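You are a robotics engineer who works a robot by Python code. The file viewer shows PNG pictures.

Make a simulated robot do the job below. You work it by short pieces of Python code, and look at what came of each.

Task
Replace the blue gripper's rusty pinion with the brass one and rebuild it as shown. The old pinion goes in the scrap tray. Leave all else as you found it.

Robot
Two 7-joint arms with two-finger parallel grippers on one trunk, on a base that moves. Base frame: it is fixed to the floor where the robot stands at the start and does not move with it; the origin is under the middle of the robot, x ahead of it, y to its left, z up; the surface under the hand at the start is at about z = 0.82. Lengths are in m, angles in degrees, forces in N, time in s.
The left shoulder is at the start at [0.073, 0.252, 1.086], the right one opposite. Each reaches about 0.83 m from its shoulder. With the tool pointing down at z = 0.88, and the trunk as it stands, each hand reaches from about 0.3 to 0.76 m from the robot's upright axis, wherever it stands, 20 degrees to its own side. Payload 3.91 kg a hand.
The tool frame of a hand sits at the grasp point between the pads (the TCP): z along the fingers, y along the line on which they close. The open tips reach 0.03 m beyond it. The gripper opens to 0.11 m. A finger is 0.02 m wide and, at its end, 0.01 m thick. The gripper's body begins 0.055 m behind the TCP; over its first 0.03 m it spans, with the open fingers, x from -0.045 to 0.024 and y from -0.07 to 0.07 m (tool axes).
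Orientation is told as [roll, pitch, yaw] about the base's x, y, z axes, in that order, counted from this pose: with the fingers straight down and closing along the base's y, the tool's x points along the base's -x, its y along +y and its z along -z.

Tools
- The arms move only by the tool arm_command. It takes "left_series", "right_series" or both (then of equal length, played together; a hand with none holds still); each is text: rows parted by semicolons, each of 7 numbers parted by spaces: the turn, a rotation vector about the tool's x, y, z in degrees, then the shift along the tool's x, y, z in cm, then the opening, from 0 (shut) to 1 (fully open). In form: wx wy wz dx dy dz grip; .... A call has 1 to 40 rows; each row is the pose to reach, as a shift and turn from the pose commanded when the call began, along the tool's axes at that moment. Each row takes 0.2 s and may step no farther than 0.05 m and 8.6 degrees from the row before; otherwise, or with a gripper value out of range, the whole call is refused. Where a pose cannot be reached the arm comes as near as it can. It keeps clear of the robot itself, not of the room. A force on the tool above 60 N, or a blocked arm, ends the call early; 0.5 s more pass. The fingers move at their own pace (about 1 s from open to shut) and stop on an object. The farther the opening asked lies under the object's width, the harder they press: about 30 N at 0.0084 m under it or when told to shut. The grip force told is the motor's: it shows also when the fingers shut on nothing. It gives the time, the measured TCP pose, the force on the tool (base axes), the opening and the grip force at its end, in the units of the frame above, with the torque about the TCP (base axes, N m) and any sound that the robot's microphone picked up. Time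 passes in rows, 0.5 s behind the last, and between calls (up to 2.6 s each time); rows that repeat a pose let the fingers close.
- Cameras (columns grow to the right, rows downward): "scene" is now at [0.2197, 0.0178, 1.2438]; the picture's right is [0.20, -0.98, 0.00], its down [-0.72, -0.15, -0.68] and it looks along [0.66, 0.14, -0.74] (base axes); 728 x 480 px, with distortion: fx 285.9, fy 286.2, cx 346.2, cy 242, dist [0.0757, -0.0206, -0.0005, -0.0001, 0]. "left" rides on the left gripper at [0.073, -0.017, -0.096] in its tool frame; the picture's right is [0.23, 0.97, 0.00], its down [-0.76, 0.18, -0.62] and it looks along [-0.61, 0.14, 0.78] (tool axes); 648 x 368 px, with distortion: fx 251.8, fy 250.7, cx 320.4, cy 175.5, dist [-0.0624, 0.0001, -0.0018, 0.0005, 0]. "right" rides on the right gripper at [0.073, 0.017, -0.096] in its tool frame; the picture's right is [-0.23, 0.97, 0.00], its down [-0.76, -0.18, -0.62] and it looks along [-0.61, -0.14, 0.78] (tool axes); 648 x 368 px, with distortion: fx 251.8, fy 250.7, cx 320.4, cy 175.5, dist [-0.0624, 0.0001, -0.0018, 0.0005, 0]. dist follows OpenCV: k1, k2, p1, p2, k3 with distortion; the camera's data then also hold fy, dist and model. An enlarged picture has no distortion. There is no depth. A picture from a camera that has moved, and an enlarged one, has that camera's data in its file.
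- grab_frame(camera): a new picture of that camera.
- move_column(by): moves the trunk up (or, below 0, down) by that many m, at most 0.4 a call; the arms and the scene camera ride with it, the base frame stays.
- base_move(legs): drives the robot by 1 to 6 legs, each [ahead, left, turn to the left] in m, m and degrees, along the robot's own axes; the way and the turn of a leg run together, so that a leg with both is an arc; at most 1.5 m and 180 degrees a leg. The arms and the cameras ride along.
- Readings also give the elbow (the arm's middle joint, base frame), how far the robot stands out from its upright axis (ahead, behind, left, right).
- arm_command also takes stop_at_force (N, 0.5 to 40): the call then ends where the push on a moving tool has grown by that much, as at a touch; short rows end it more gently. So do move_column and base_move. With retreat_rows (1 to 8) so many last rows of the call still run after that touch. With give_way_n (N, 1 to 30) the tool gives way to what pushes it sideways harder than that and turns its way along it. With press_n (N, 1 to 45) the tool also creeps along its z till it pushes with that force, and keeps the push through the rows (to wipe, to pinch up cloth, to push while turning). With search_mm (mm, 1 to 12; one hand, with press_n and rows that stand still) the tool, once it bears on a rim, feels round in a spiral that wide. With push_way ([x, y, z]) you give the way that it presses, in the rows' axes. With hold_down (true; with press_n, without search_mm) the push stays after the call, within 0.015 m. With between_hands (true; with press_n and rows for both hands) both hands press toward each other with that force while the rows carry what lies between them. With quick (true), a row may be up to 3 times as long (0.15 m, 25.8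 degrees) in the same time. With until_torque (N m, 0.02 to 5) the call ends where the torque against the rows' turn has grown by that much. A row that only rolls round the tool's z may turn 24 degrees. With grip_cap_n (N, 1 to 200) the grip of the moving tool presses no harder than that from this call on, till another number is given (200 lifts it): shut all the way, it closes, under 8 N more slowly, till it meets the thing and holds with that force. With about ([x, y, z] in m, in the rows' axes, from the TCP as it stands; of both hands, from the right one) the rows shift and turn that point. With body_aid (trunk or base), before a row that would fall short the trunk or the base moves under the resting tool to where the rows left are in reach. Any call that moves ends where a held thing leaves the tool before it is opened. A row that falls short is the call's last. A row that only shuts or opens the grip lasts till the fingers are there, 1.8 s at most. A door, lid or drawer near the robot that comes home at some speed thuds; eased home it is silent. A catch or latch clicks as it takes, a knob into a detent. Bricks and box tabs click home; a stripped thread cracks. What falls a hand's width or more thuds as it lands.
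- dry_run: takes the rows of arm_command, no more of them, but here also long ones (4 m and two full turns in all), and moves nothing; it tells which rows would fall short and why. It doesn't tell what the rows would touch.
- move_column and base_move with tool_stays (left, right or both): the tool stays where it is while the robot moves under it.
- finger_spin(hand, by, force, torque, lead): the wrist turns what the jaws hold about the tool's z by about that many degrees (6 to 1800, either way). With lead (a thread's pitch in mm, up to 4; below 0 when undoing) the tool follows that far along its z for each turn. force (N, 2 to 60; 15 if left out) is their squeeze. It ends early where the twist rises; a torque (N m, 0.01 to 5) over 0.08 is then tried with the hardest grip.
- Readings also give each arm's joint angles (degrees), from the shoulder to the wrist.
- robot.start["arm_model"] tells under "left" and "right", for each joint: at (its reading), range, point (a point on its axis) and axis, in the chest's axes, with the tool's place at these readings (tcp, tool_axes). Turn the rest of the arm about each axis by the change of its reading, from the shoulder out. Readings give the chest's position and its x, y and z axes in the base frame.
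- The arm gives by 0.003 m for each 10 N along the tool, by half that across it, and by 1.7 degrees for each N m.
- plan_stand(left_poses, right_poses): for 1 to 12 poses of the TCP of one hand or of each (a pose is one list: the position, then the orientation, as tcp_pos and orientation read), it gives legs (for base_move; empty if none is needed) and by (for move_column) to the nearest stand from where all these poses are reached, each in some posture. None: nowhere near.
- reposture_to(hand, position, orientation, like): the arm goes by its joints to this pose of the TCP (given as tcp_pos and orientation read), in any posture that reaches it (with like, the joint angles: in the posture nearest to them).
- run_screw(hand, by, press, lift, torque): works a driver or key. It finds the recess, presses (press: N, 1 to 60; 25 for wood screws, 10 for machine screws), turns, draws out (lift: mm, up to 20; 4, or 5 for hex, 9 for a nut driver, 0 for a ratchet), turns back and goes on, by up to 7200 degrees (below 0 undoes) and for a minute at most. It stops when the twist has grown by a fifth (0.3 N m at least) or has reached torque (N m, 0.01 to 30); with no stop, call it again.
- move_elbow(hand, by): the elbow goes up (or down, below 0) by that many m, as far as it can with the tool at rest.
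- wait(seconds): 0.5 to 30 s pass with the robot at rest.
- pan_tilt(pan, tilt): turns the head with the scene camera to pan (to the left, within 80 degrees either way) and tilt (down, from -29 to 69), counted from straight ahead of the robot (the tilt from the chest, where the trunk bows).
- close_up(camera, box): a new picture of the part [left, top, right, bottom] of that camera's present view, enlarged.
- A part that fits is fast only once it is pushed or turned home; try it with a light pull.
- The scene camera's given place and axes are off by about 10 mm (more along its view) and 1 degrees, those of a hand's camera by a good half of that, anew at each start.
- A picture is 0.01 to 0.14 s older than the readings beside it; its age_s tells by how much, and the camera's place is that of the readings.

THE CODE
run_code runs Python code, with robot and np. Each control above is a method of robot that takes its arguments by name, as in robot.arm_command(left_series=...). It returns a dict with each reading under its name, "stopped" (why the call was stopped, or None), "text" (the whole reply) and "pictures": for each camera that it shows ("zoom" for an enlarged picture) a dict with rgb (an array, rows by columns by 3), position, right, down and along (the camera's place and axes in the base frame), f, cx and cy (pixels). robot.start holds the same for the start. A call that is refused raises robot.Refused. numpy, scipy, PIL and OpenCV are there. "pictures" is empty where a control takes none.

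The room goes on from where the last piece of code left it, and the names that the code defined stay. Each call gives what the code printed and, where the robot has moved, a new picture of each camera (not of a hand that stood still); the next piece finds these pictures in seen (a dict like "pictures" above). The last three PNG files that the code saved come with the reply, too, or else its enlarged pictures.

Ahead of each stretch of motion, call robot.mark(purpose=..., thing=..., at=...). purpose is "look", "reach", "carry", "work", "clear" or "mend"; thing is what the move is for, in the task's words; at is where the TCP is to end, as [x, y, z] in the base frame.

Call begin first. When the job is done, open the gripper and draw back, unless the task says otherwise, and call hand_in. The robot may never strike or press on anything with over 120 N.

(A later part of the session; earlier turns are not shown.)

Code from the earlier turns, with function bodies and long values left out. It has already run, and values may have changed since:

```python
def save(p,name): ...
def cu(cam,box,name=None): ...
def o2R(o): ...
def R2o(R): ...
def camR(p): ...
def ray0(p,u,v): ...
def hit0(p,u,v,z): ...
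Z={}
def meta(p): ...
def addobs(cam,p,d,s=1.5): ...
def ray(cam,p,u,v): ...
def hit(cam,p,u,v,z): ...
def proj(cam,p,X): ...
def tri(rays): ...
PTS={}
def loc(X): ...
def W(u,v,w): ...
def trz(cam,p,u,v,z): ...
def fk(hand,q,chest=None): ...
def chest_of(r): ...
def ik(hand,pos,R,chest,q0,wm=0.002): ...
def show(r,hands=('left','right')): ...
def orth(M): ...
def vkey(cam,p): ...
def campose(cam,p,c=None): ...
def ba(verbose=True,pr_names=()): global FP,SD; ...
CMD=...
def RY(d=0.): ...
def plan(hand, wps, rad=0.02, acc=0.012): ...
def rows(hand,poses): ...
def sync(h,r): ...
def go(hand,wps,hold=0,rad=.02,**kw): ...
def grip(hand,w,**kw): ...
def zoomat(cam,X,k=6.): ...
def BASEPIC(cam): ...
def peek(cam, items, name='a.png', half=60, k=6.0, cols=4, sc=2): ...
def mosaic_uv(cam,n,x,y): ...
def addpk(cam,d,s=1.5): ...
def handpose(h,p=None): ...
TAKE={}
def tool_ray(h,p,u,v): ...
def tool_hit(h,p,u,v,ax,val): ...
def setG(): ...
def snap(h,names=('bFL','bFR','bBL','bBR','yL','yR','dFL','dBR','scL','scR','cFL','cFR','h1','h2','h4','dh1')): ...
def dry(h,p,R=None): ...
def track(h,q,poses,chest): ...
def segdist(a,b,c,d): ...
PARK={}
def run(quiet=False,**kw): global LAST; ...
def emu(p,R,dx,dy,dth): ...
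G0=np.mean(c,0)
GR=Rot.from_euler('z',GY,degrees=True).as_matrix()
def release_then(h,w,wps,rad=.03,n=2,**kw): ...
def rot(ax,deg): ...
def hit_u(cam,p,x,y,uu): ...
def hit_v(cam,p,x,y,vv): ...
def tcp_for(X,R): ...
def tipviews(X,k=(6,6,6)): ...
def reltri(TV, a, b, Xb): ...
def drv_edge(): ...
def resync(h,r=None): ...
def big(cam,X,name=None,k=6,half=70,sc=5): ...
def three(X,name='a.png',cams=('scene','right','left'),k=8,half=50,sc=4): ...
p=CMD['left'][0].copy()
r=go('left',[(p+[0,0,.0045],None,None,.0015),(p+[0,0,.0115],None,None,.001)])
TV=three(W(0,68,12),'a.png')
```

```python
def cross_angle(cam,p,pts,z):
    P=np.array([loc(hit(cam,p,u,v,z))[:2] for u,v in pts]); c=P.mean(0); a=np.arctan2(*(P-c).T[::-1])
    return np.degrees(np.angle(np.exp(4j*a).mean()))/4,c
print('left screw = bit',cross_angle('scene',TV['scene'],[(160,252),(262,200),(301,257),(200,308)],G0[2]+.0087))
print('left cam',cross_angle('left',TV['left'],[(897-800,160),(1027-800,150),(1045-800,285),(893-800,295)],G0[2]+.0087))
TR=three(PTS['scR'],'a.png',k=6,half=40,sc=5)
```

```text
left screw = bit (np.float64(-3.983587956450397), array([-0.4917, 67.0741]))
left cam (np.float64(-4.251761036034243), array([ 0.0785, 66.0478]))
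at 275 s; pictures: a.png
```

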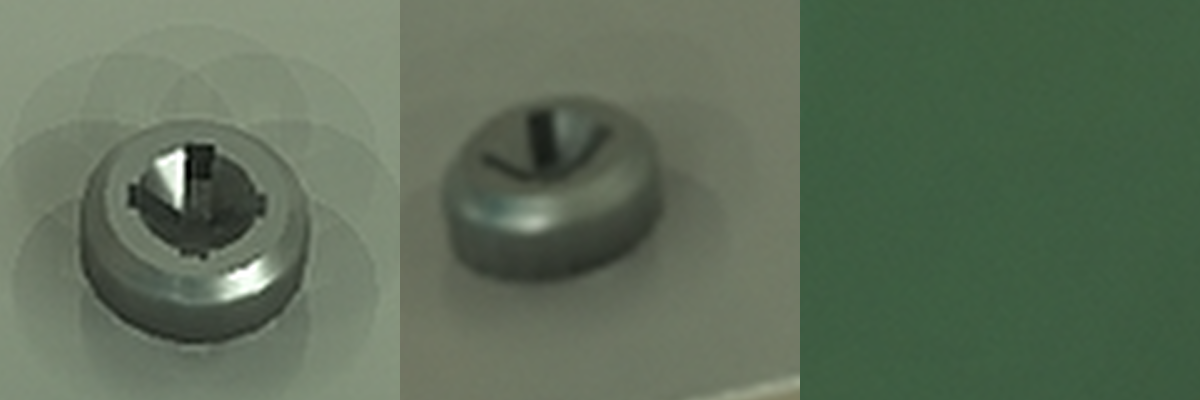

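```python
aR,_=cross_angle('scene',TR['scene'],[(201,144),(265,207),(194,258),(128,196)],PTS['scR'][2]); print(aR)
Xt=reltri(TV,dict(scene=(228,238),right=(545-400,188)),dict(scene=(232,255),right=(563-400,222)),W(.27,67.75,8.7)); print(loc(Xt))
TIP=CMD['left'][1].T@(Xt-CMD['left'][0]); print(TIP*1000)
yaw=R2o(CMD['left'][1])[2]+aR+4.1; R=o2R([0,0,yaw]); print(yaw)
tgt=tcp_for(PTS['scR']+[0,0,.005],R)
robot.mark(purpose='carry',thing='electric driver',at=list(tgt))
r=go('left',[(tcp_for(W(0,60,27),CMD['left'][1]),None,None,.012),(tcp_for(W(0,-66,27),R),R,None,.025),(tgt,R,None,.008)],rad=.012)
TV=three(PTS['scR']+[0,0,.002],'a.png'); print(drv_edge())
```

```text
-0.15065667536704896
miss [np.float64(0.05), np.float64(0.05)]
[-0.5008 67.277  10.9989]
[ -1.662   -0.0326 180.0023]
-48.19001019639401
left n 10 cmd [ -1.2 -66.8 188.5] err [-0.1 -1.6 -0.3] [ 0.2  0.1 -0.1] F [ 0.2 -0.7 -3.8] T [-0.   -0.01  0.03] w 0.0422 30.1 elbow [0.4839, 0.3741, 1.227]
[198.  202.7 227.4 232.2]
at 277 s; pictures: scene, left, a.png
```

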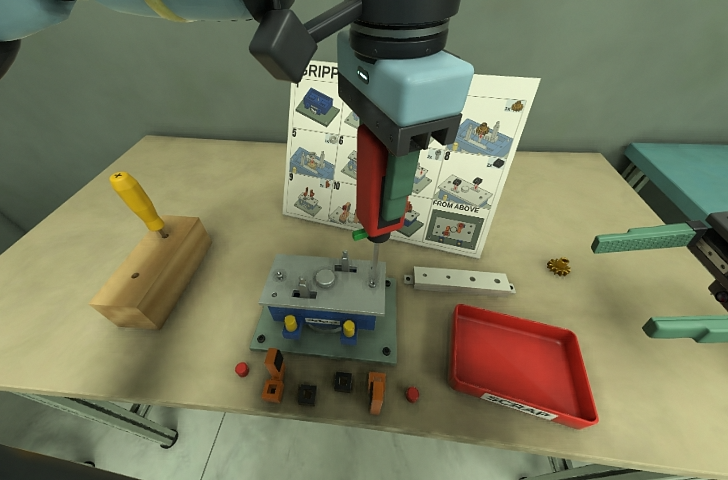

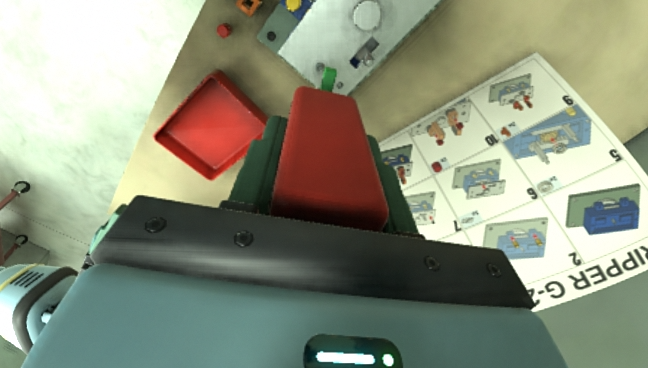

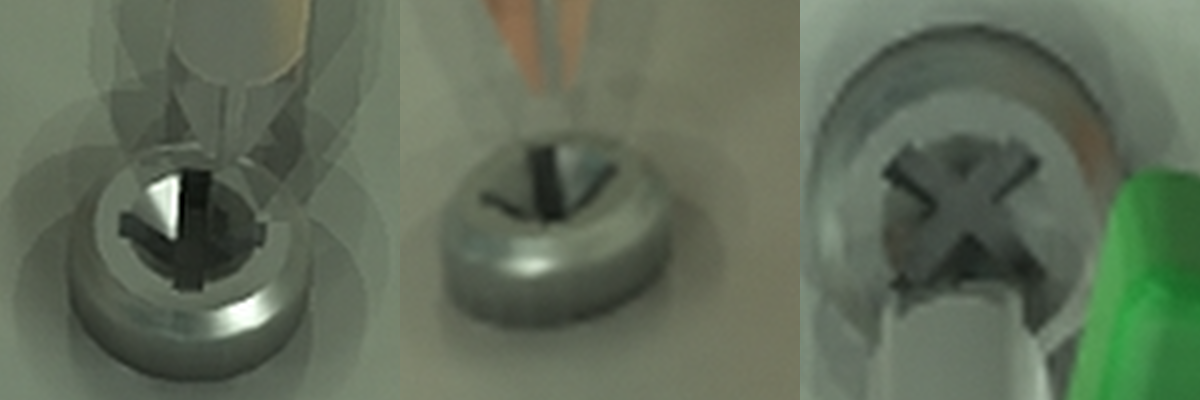

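```python
Xt=reltri(TV,dict(scene=(227,160),right=(553-400,95)),dict(scene=(192,230),right=(549-400,180)),PTS['scR']); d=Xt-PTS['scR']; print(d@GR*1000)
p=CMD['left'][0]-d*[1,1,0]
robot.mark(purpose='work',thing='right cover screw',at=list(p-[0,0,d[2]+.004]))
r=go('left',[(p-[0,0,d[2]-.002],None,None,.002),(p-[0,0,d[2]+.0040],None,None,.0015)],rad=.001,hold=1)
TV=three(PTS['scR']+[0,0,.002],'a.png')
```

```text
miss [np.float64(0.01), np.float64(0.01)]
[ 0.5128 -1.2581  4.8681]
left n 7 cmd [ -1.7 -65.5 179.7] err [-0.6 -1.1 -0.3] [ 0.4 -0.  -0.1] F [ 0.7  0.4 -0.8] T [ 0.02 -0.09 -0.01] w 0.0422 29.7 elbow [0.483, 0.3766, 1.2226]
at 279 s; pictures: scene, left, a.png
```

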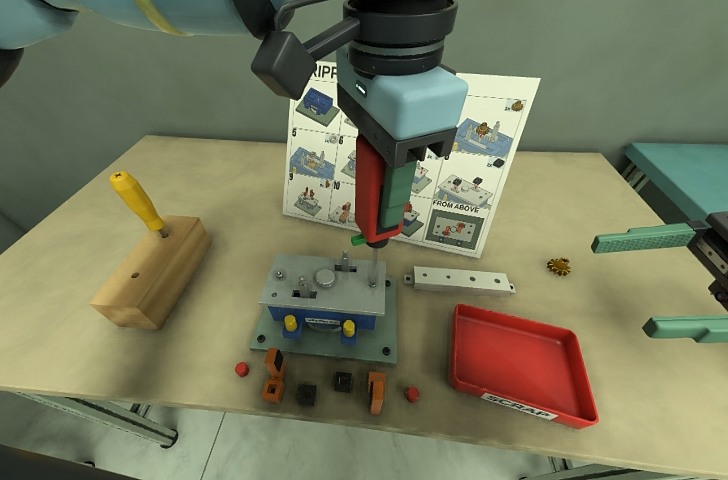

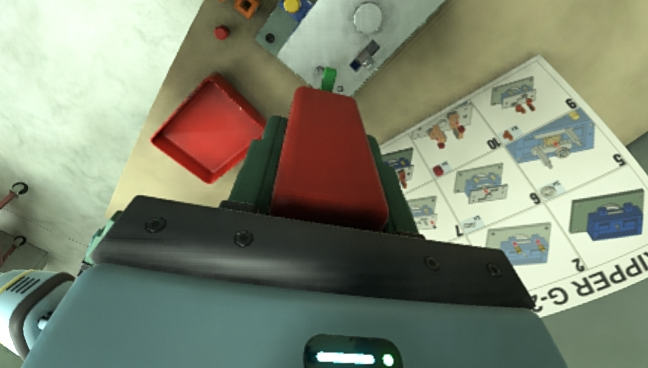

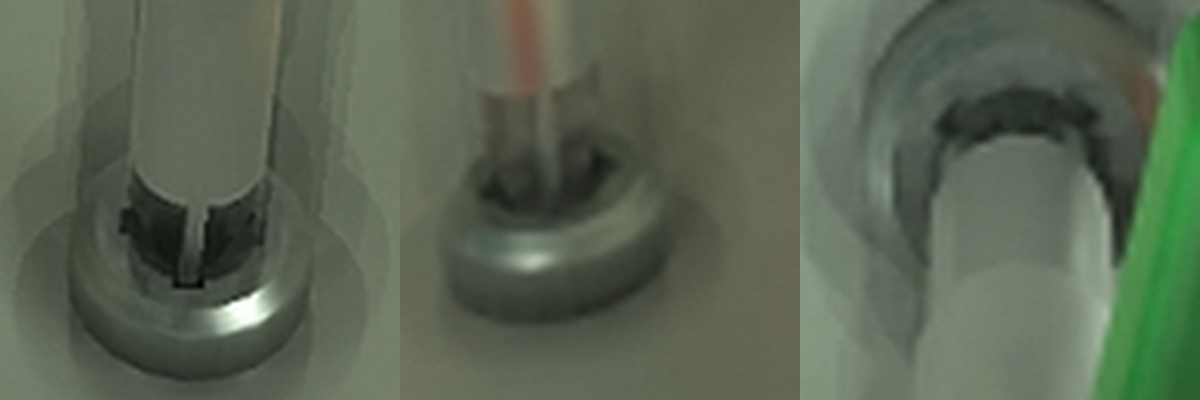

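```python
SCR0=[CMD['left'][0].copy(),CMD['left'][1].copy()]
r=run(left=[tuple(CMD['left'])]*15,press_n=13); print(r['time_s'],loc(r['left_tcp_pos']),r['left_orientation'])
TV=three(PTS['scR']+[0,0,.003],'a.png'); print(drv_edge())
```

```text
left n 15 cmd [ -3.5 -66.3 180.9] err [ 0.  -0.1  3.5] [ 0.5 -0.2 -0.2] F [ 0.3 -0.4 11.8] T [ 0.03 -0.13 -0.02] w 0.0422 29.5 elbow [0.4833, 0.3755, 1.2277]
282.1 [ -3.458  -66.4203 184.4212] [0.5, 0.2, -48.4]
[198.  202.8 227.4 232.3]
at 283 s; pictures: scene, left, a.png
```

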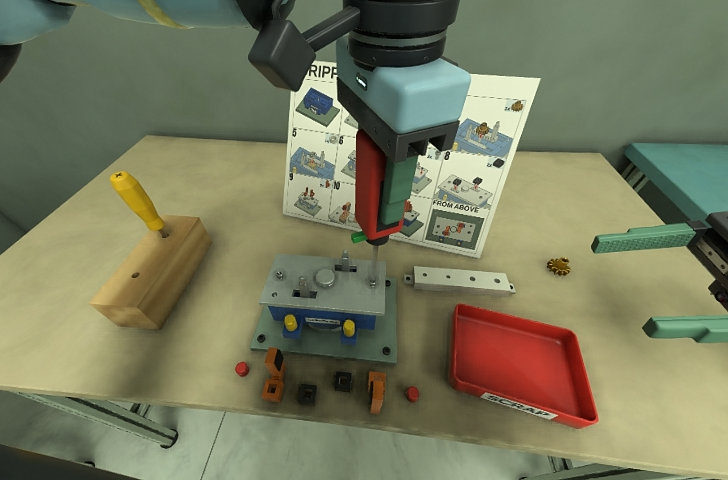

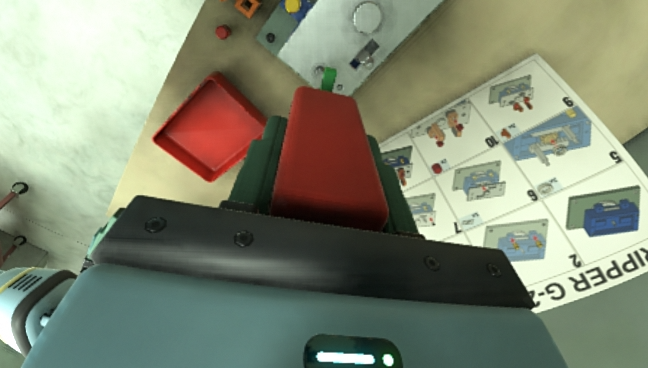

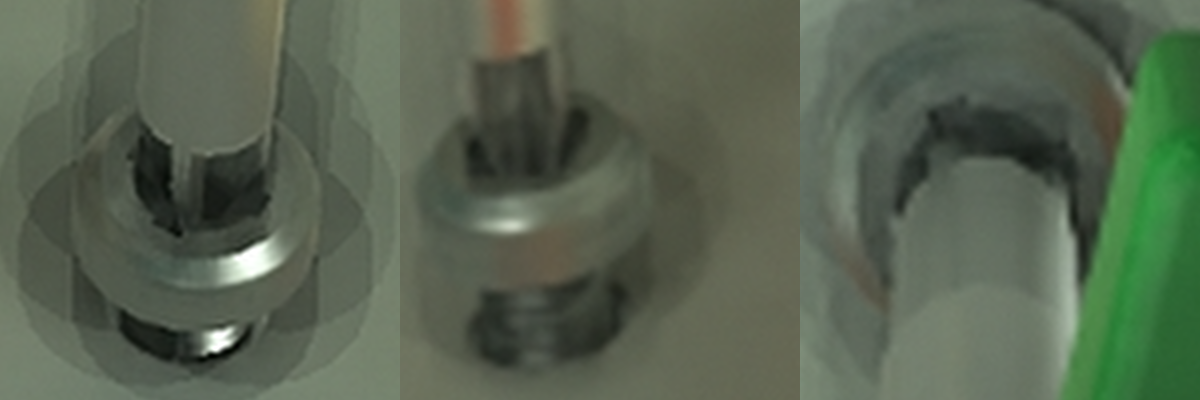

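```python
CMD['left'][0][:2]=SCR0[0][:2]; CMD['left'][1]=SCR0[1].copy()
p=CMD['left'][0].copy()
robot.mark(purpose='clear',thing='right cover screw',at=list(p+[0,0,.013]))
r=go('left',[(p+[0,0,.0045],None,None,.0015),(p+[0,0,.012],None,None,.0012)])
TV=three(PTS['scR']+[0,0,.006],'a.png')
save(zoomat('right',W(0,-20,10),6),'b.png')
```

```text
left n 10 cmd [ -1.7 -65.5 192.9] err [-0.1 -0.8 -3.3] [ 0.3  0.1 -0.1] F [ 0.5 -0.1 -3.6] T [-0.02  0.    0.01] w 0.0422 29.2 elbow [0.4819, 0.3745, 1.2298]
at 285 s; pictures: scene, left, a.png, b.png
```

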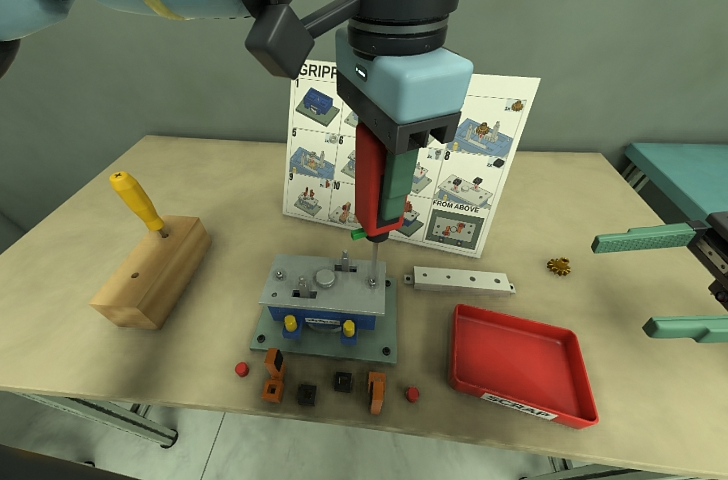

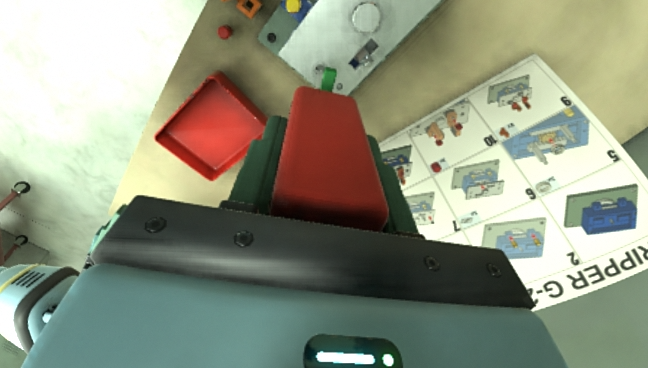

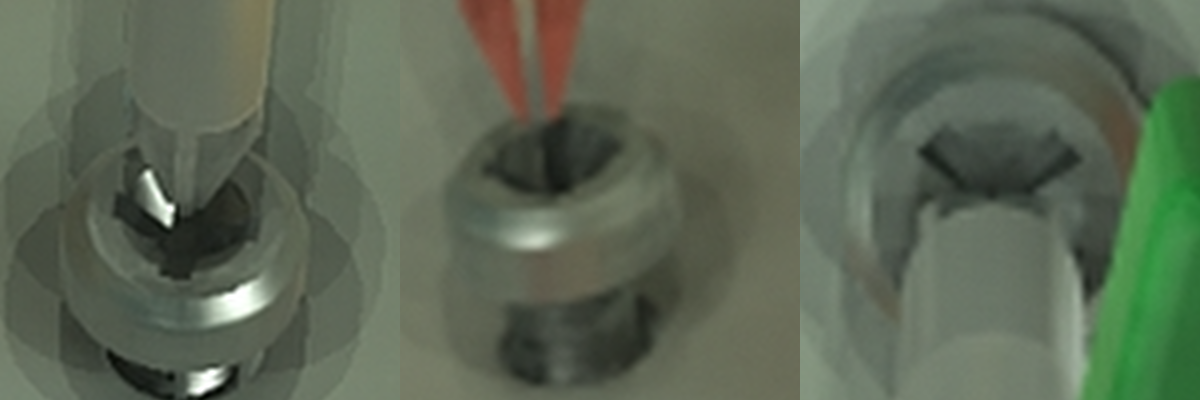

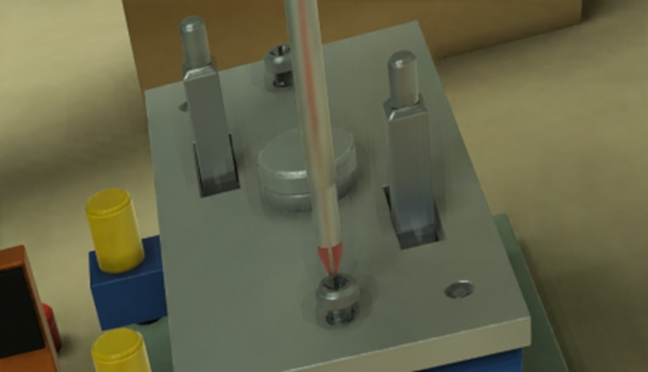

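```python
robot.mark(purpose='reach',thing='cover',at=list(W(0.5,-0.5,25)))
R=CMD['left'][1]
pl=plan('left',[(tcp_for(W(0,-60,32),R),None,None,.012),(tcp_for(W(0,110,32),RY(-15)),RY(-15),None,.03),(tcp_for(W(25,215,10),RY()),RY(),None,.03)],.012)
pr=[tuple(CMD['right'])]*4+plan('right',[(W(0.5,-0.5,95),RY(-90),.104,.03)],.03)
n=max(len(pl),len(pr)); pl2=pl+[pl[-1]]*(n-len(pl)); pr2=pr+[pr[-1]]*(n-len(pr))
t=robot.dry_run(left_series=rows('left',pl2),right_series=rows('right',pr2))['text']; print(n,t)
print(min(np.linalg.norm(a[0]-b[0]) for a,b in zip(pl2,pr2)))
if t.startswith('every'):
    r=run(left=pl,right=pr)
    peek('right',['cFL','cFR','cBL','cBR','dFL','dBR','yL','yR','bFL','bBL','bFR','cap1p'],half=70,k=5); print(drv_edge())
```

```text
18 every row is in reach
0.23664596845913052
left n 18 cmd [ 23.3 215.  190. ] err [ 0.9 -0.3 -3. ] [-0.   0.2  0. ] F [ 0.   0.  -3.3] T [-0.01 -0.03 -0.01] w 0.0422 29.6 elbow [0.3289, 0.5544, 1.1884]
right n 18 cmd [ 0.5 -0.5 95. ] err [0.2 0.1 0.5] [-0.1 -0.1 -0.1] F [ 0.5 -0.6 -0.8] T [-0.   -0.05 -0.02] w 0.1034 0.1 elbow [0.5773, -0.1455, 1.1854]
[197.9 202.6 227.3 231.8]
at 289 s; pictures: scene, right, left, a.png
```

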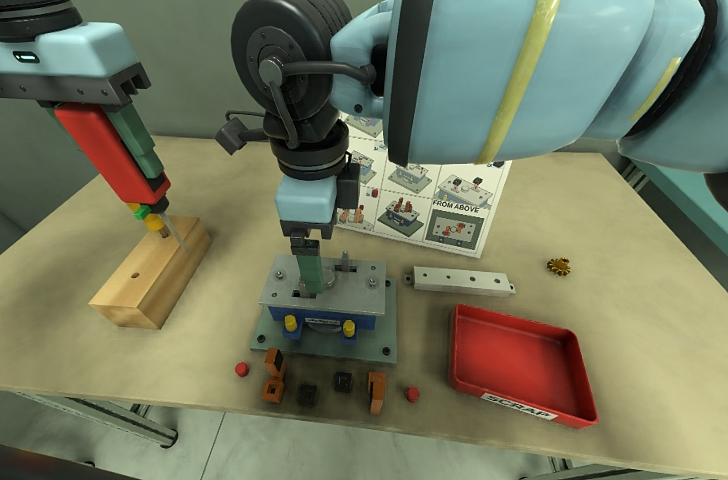

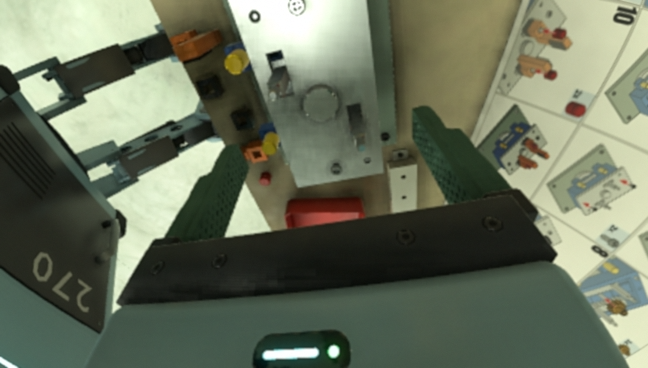

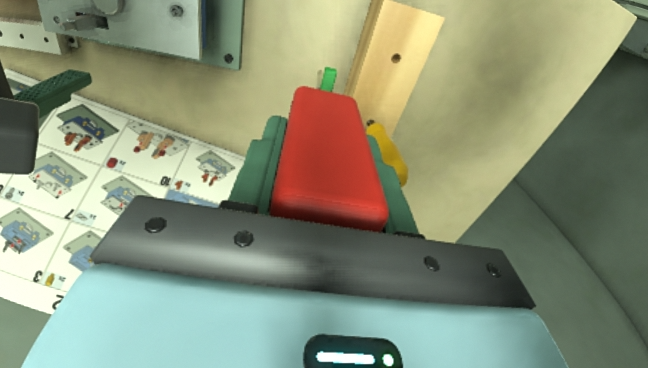

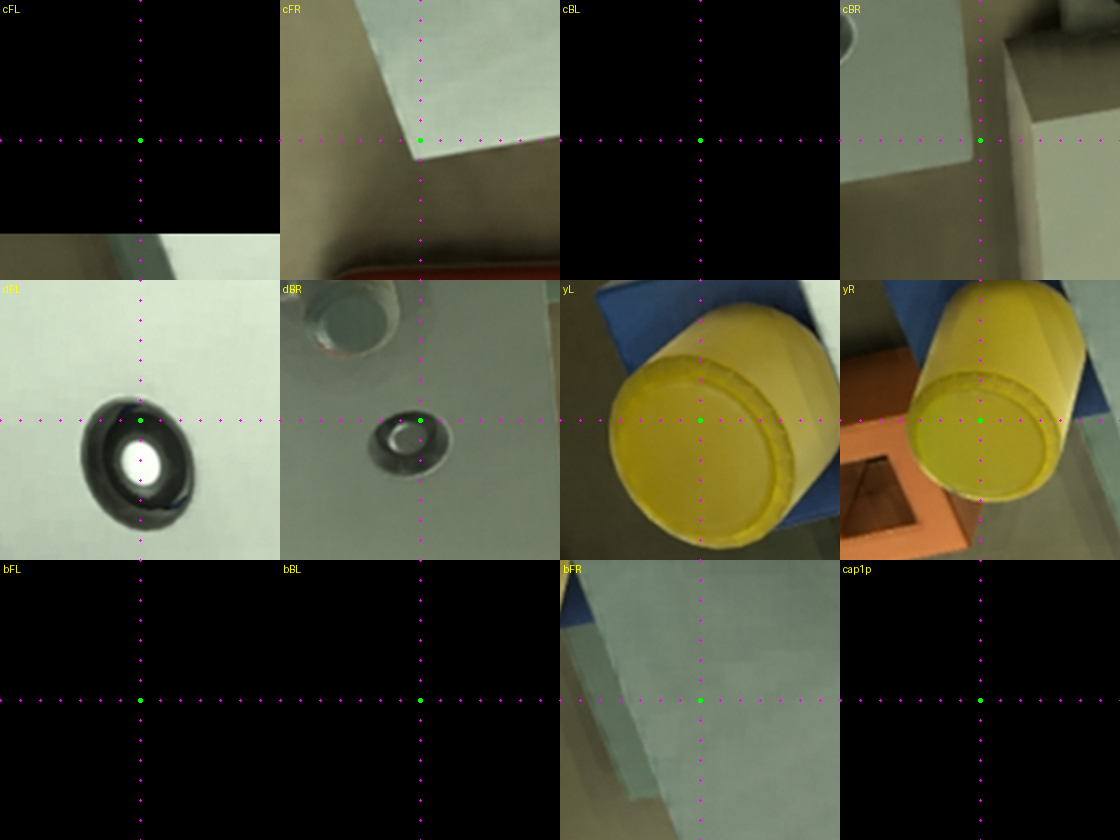

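```python
addpk('right',dict(cFR=(414,160),cBR=(973,160),dFL=(138,464),dBR=(410,444),yL=(693,461),yR=(979,442)),2)
ba(False); hp,hR=handpose('right'); print(loc(hp),R2o(hR))
cc=np.mean([PTS[n] for n in ['cFL','cFR','cBR','cBL']],0); print('cover centre',loc(cc))
off=CMD['right'][0]-hp
tgt=cc+off; tgt[2]=G0[2]+.0265
r=go('right',[(tgt,None,.100,.018)])
save(zoomat('scene',W(-45,0,0),6),'a.png')
```

```text
[ 1.401  -1.1887 93.4943] [ -0.0445  -0.0978 -76.4072]
cover centre [-0.7603 -0.7075  0.2539]
right n 5 cmd [-1.7 -0.  26.5] err [-1.6  1.2  1.6] [-0.1 -0.   0. ] F [-0.4 -1.   0.2] T [ 0.02 -0.    0.02] w 0.1004 0.0 elbow [0.588, -0.1448, 1.1524]
at 290 s; pictures: scene, right, a.png
```

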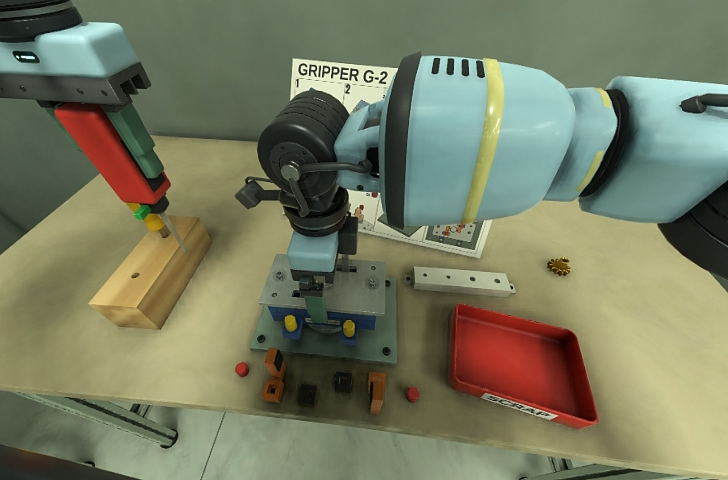

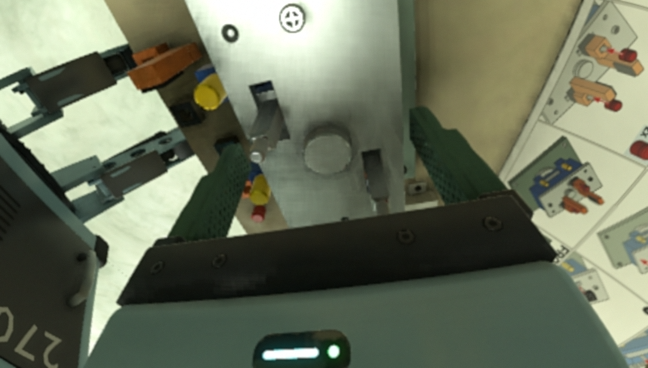

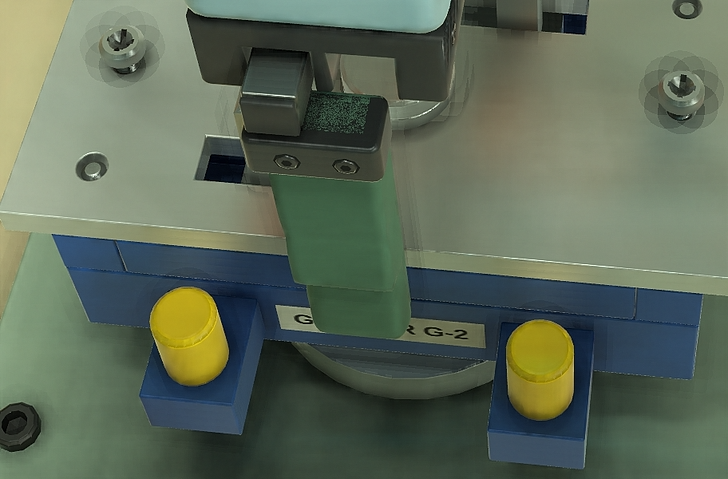

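```python
p,R,g=CMD['right']
r=run(right=[(p,R,0)]*3)
cu('right',[190,90,460,200],'a.png');
```

```text
right n 3 cmd [-1.7 -0.  26.5] err [-0.5 -0.4  0.1] [-0.1 -0.1 -0.1] F [ 3.2  1.  -0.8] T [-0.02  0.08  0.04] w 0.0878 30.0 elbow [0.588, -0.1448, 1.1524]
at 291 s; pictures: scene, right, a.png
```

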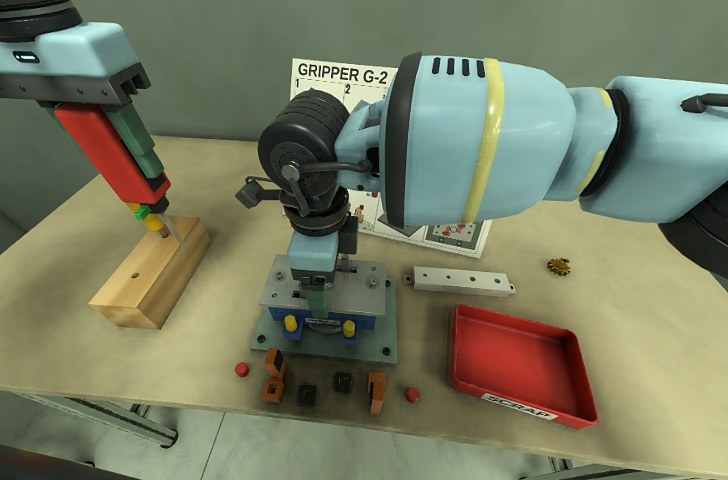

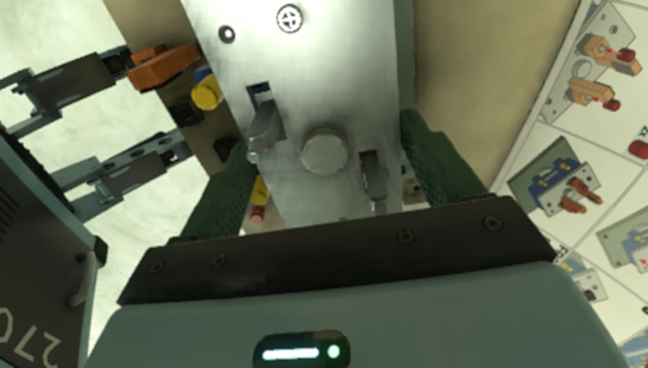

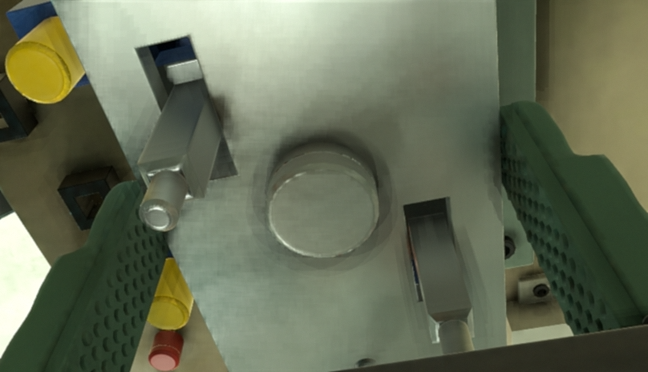

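```python
robot.mark(purpose='carry',thing='cover',at=list(W(-40,-480,-57)))
p=CMD['right'][0]+GR@np.array([.0006,.0001,0])
r=go('right',[(p,None,None,.001)])
TAKE['cover']=snap('right',('yL','yR','dFL','h1','h2','bBR'))
r=go('right',[(p+[0,0,.011],None,None,.002)],stop_at_force=14)
save(zoomat('scene',W(0,0,0),4.5),'a.png'); save(zoomat('left',W(0,50,0),5),'b.png')
```

```text
right n 1 cmd [-1.1  0.1 26.5] err [-1.1 -0.5  0.1] [-0.1 -0.1 -0.1] F [-0.9 -1.3  1.4] T [-0.08 -0.11 -0.05] w 0.0878 30.1 elbow [0.588, -0.1448, 1.1524]
right n 6 cmd [-1.1  0.1 37.5] err [-0.7 -0.3  1.3] [-0.1 -0.1 -0.1] F [ 0.1  0.5 -2. ] T [-0.03  0.02  0.03] w 0.0878 30.0 elbow [0.5863, -0.143, 1.1573]
at 293 s; pictures: scene, right, a.png, b.png
```

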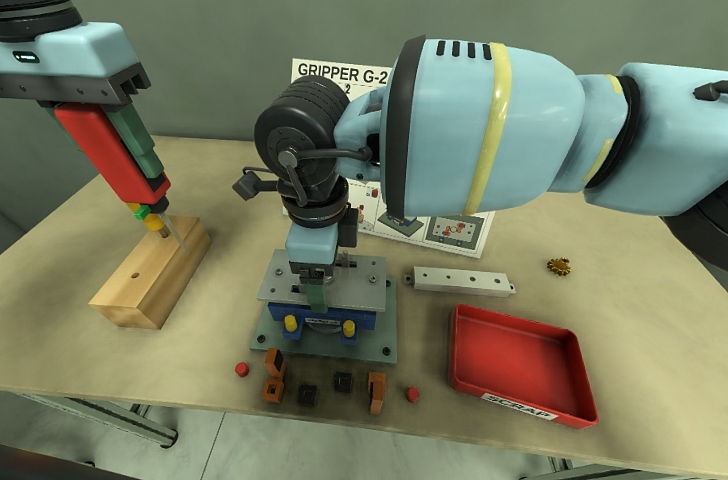

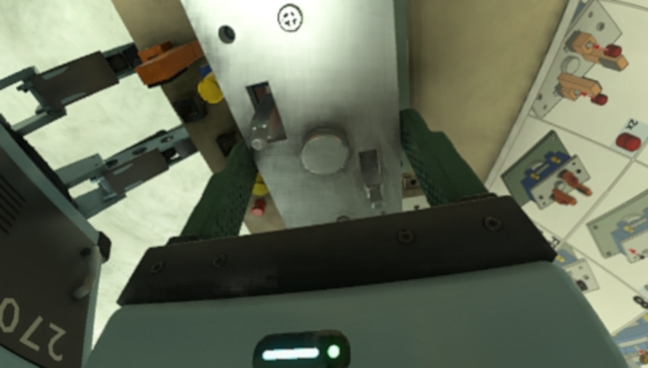

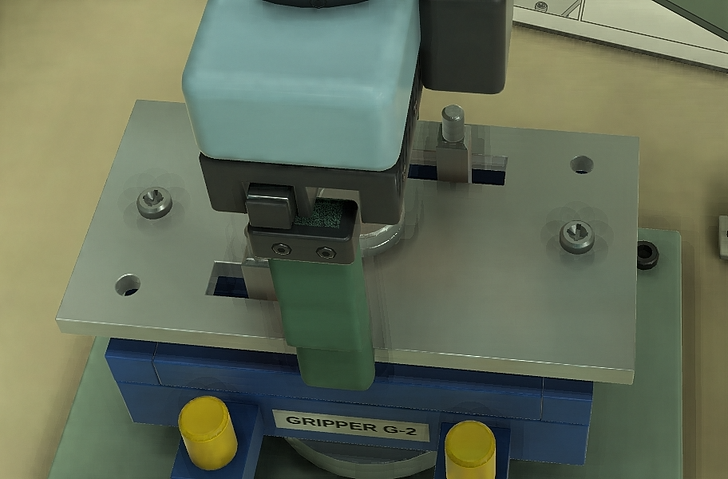

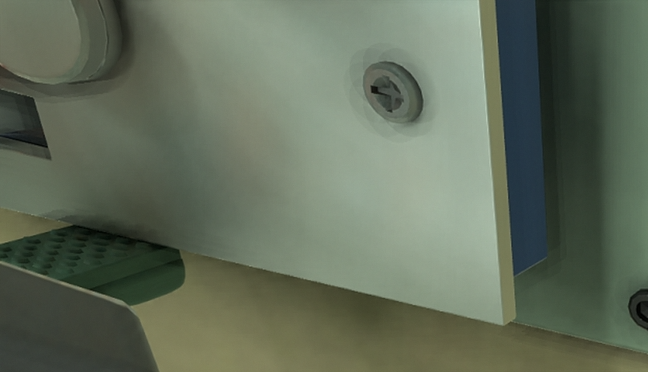

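```python
r=go('right',[(W(-1.1,0.1,92),None,None,.008)])
save(zoomat('scene',W(0,0,10),4),'a.png'); save(zoomat('left',W(0,30,0),4),'b.png')
wps=[(W(-15,-200,95),None,None,.03),(W(-40,-470,60),None,None,.03),(W(-40,-480,-45),None,None,.02)]
print(robot.dry_run(right_series=rows('right',plan('right',wps,.05)))['text'])
B=BASEPIC('scene')
for uv in [(599,424),(582,332),(700,476),(600,461),(450,437)]: print(uv,loc(hit('scene',B,*uv,G0[2]-.06)).round(0),loc(hit('scene',B,*uv,G0[2]-.093)).round(0))
```

```text
right n 8 cmd [-1.1  0.1 92. ] err [-0.2 -0.   1.2] [-0.1 -0.1 -0.1] F [-0.7 -0.2 -3.4] T [-0.02  0.01 -0.02] w 0.0878 29.7 elbow [0.578, -0.1444, 1.1823]
every row is in reach
(599, 424) [-125. -338.  -60.] [-116. -361.  -93.]
(582, 332) [  -9. -369.  -60.] [  10. -395.  -93.]
(700, 476) [-162. -419.  -60.] [-156. -448.  -93.]
(600, 461) [-161. -323.  -60.] [-155. -344.  -93.]
(450, 437) [-159. -167.  -60.] [-153. -176.  -93.]
at 295 s; pictures: scene, right, a.png, b.png
```

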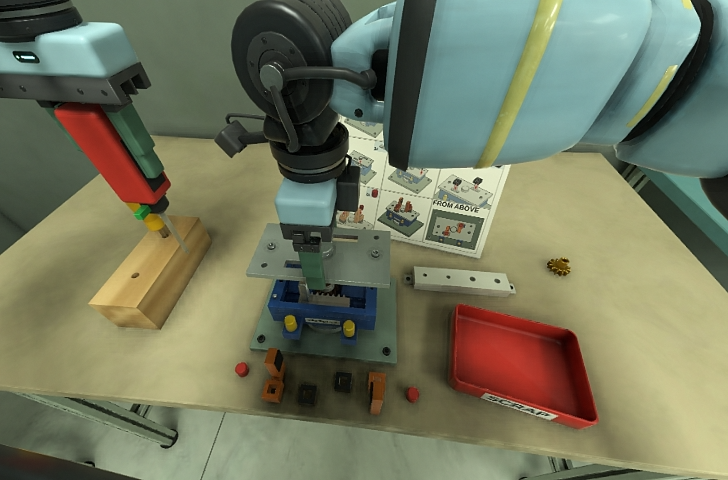

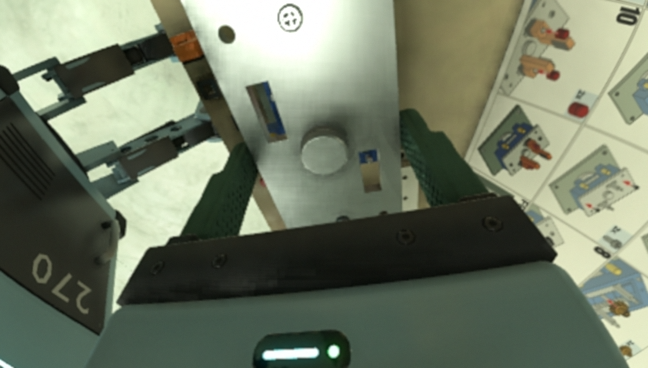

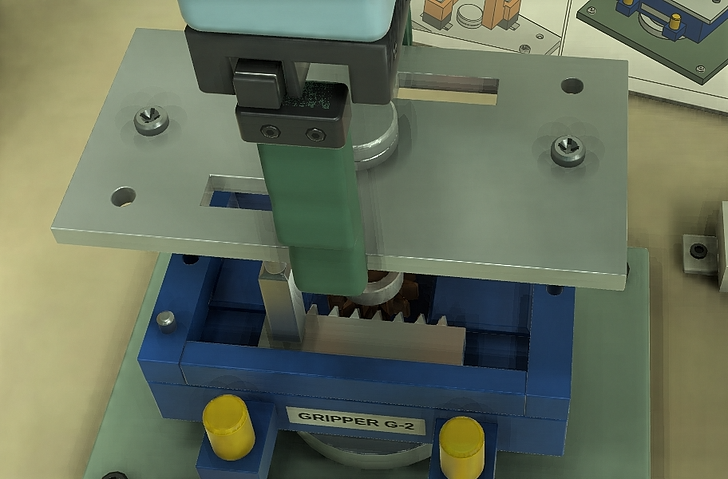

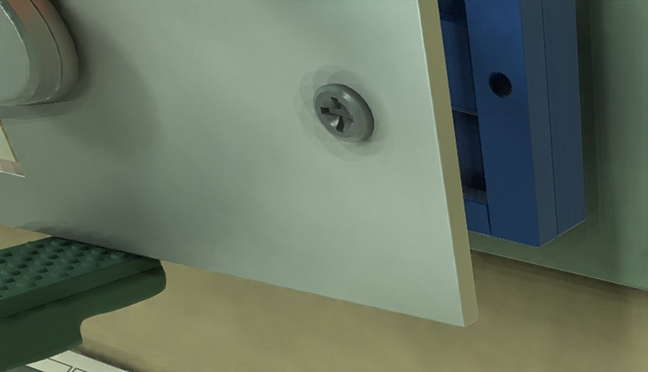

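```python
r=go('right',wps,rad=.05)
r=go('right',[(W(-40,-480,-62),None,None,.002)],stop_at_force=4.5)
PARK['cover']=snap('right',()); 
Z['s30']=zoomat('scene',W(0,0,-15),5); save(Z['s30'],'a.png'); Z['l30']=zoomat('left',W(10,10,-10),4); save(Z['l30'],'b.png')
```

```text
right n 23 cmd [ -40. -480.  -45.] err [-2.5 -1.1  0.7] [-0.1 -0.1 -0.1] F [ 0.4  1.2 -3.2] T [ 0.01 -0.   -0.03] w 0.0878 29.8 elbow [0.4406, -0.5255, 1.0908]
right n 9 cmd [ -40.  -480.   -57.8] err [ 1.1  1.5 -0.6] [-0.1 -0.1 -0.1] F [-0.1  0.  -1.9] T [ 0.04  0.04 -0.04] w 0.0878 30.0 elbow [0.442, -0.521, 1.0938]
  >> ["stopped in row 9 (right hand): the force on the tool changed by as much as was asked; the commanded pose now lies on the row's line, as far along as the tool got"]
at 303 s; pictures: scene, right, a.png, b.png
```

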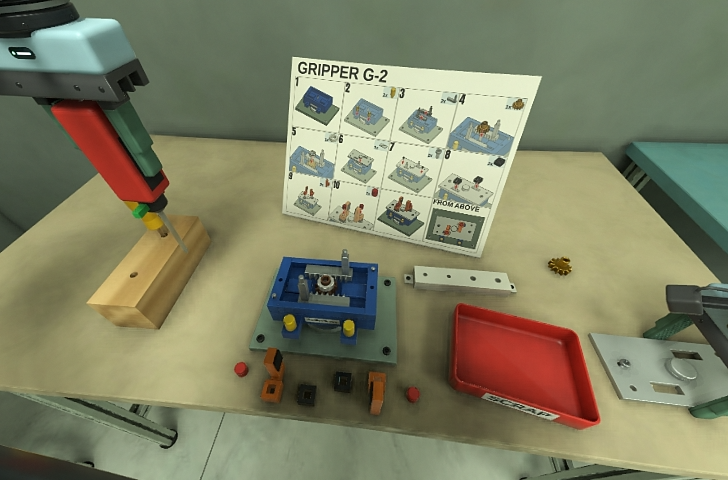

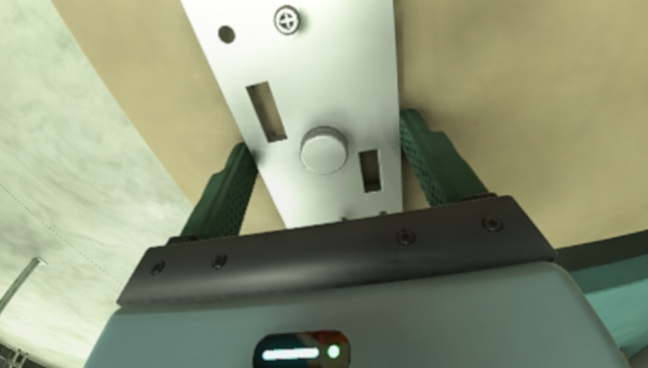

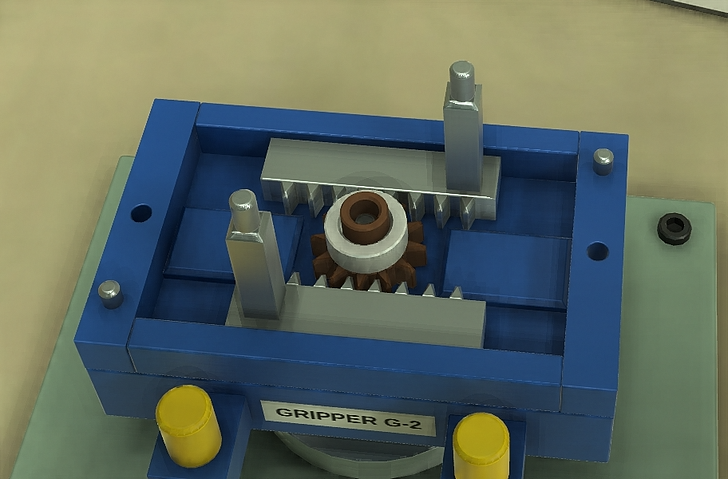

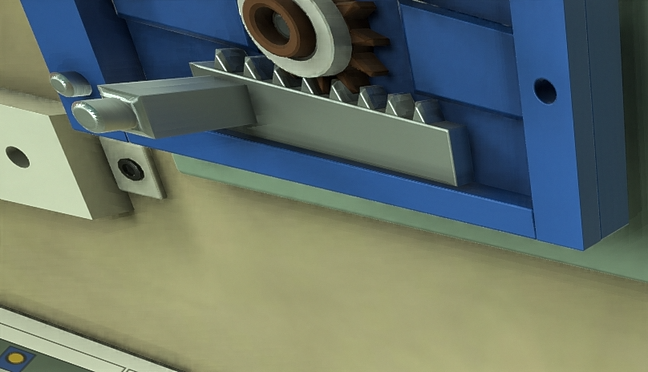

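```python
Z['s31']=big('scene',W(0,0,-12),'a.png',k=6,half=150,sc=3)
Z['l31']=big('left',W(12,0,-12),'b.png',k=6,half=150,sc=3)
Z['s32']=big('scene',PTS['pin']-[0,0,.012],'c.png',k=6,half=110,sc=3)
```

```text
at 303 s; pictures: a.png, b.png, c.png
```

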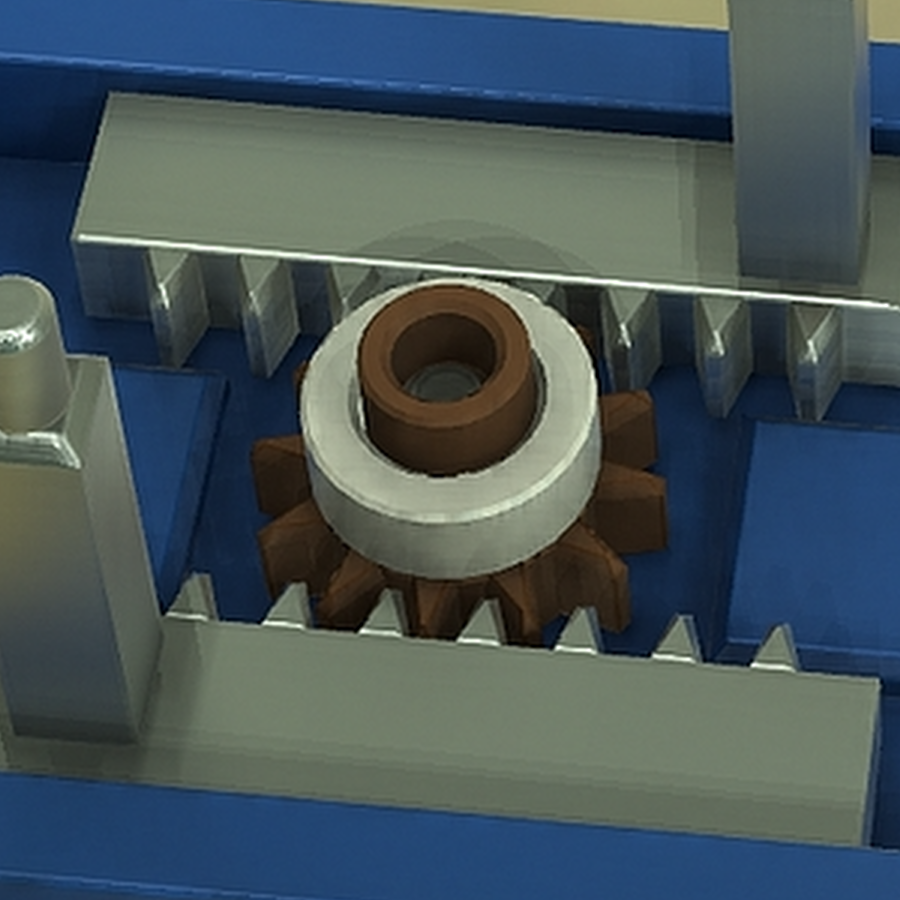

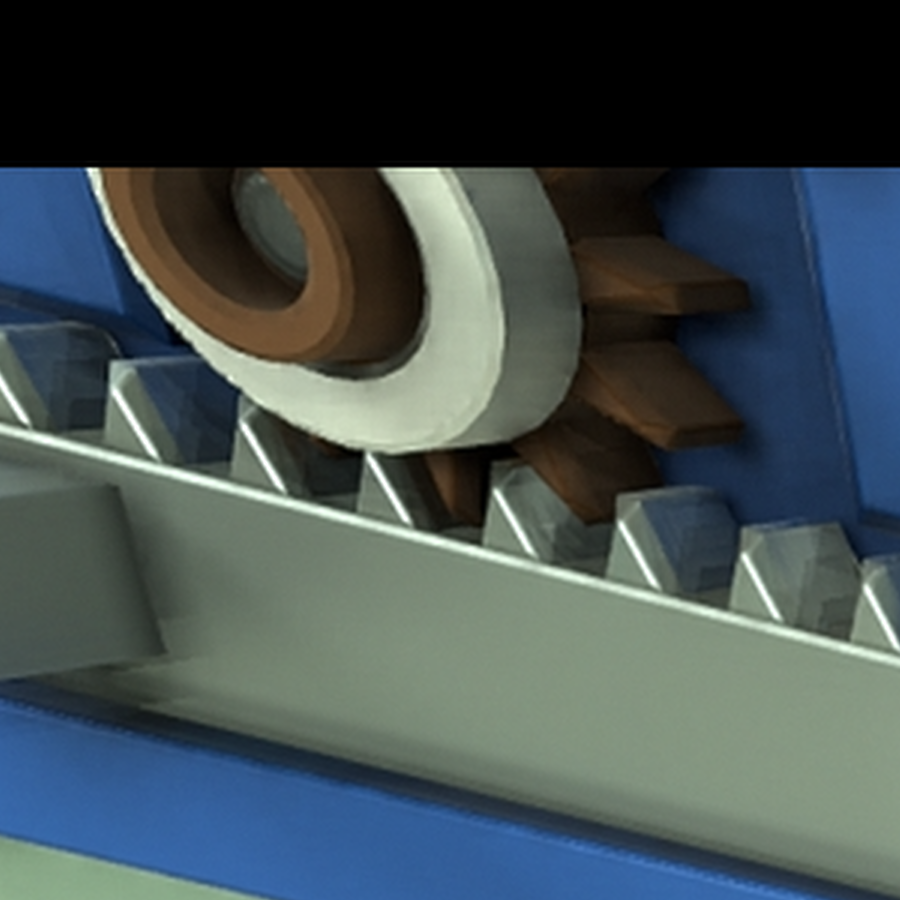

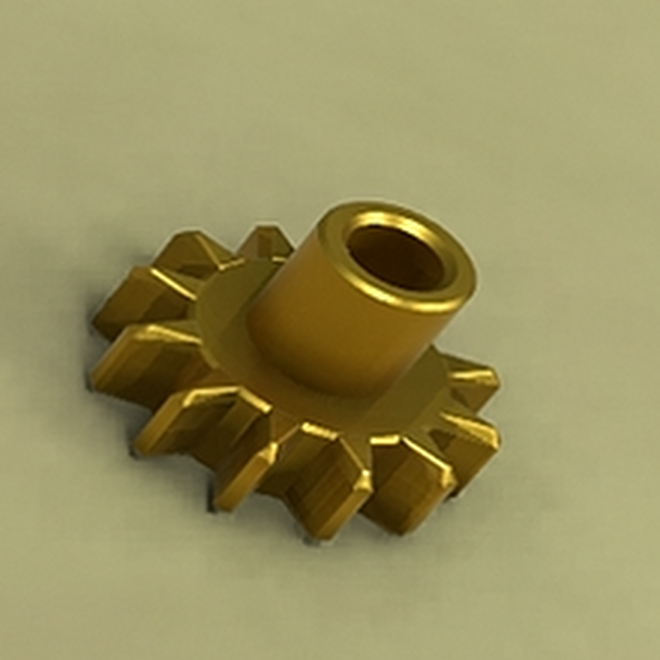

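```python
peek('scene',['bFL','bFR','bBR','h1','h2','h4','yL','yR','cap1p','pin','dh1','dh2'],name='a.png')
peek('left',['bBL','h1','h2','dh1'],name='b.png',half=70,k=5)
```

```text
at 303 s; pictures: a.png, b.png
```

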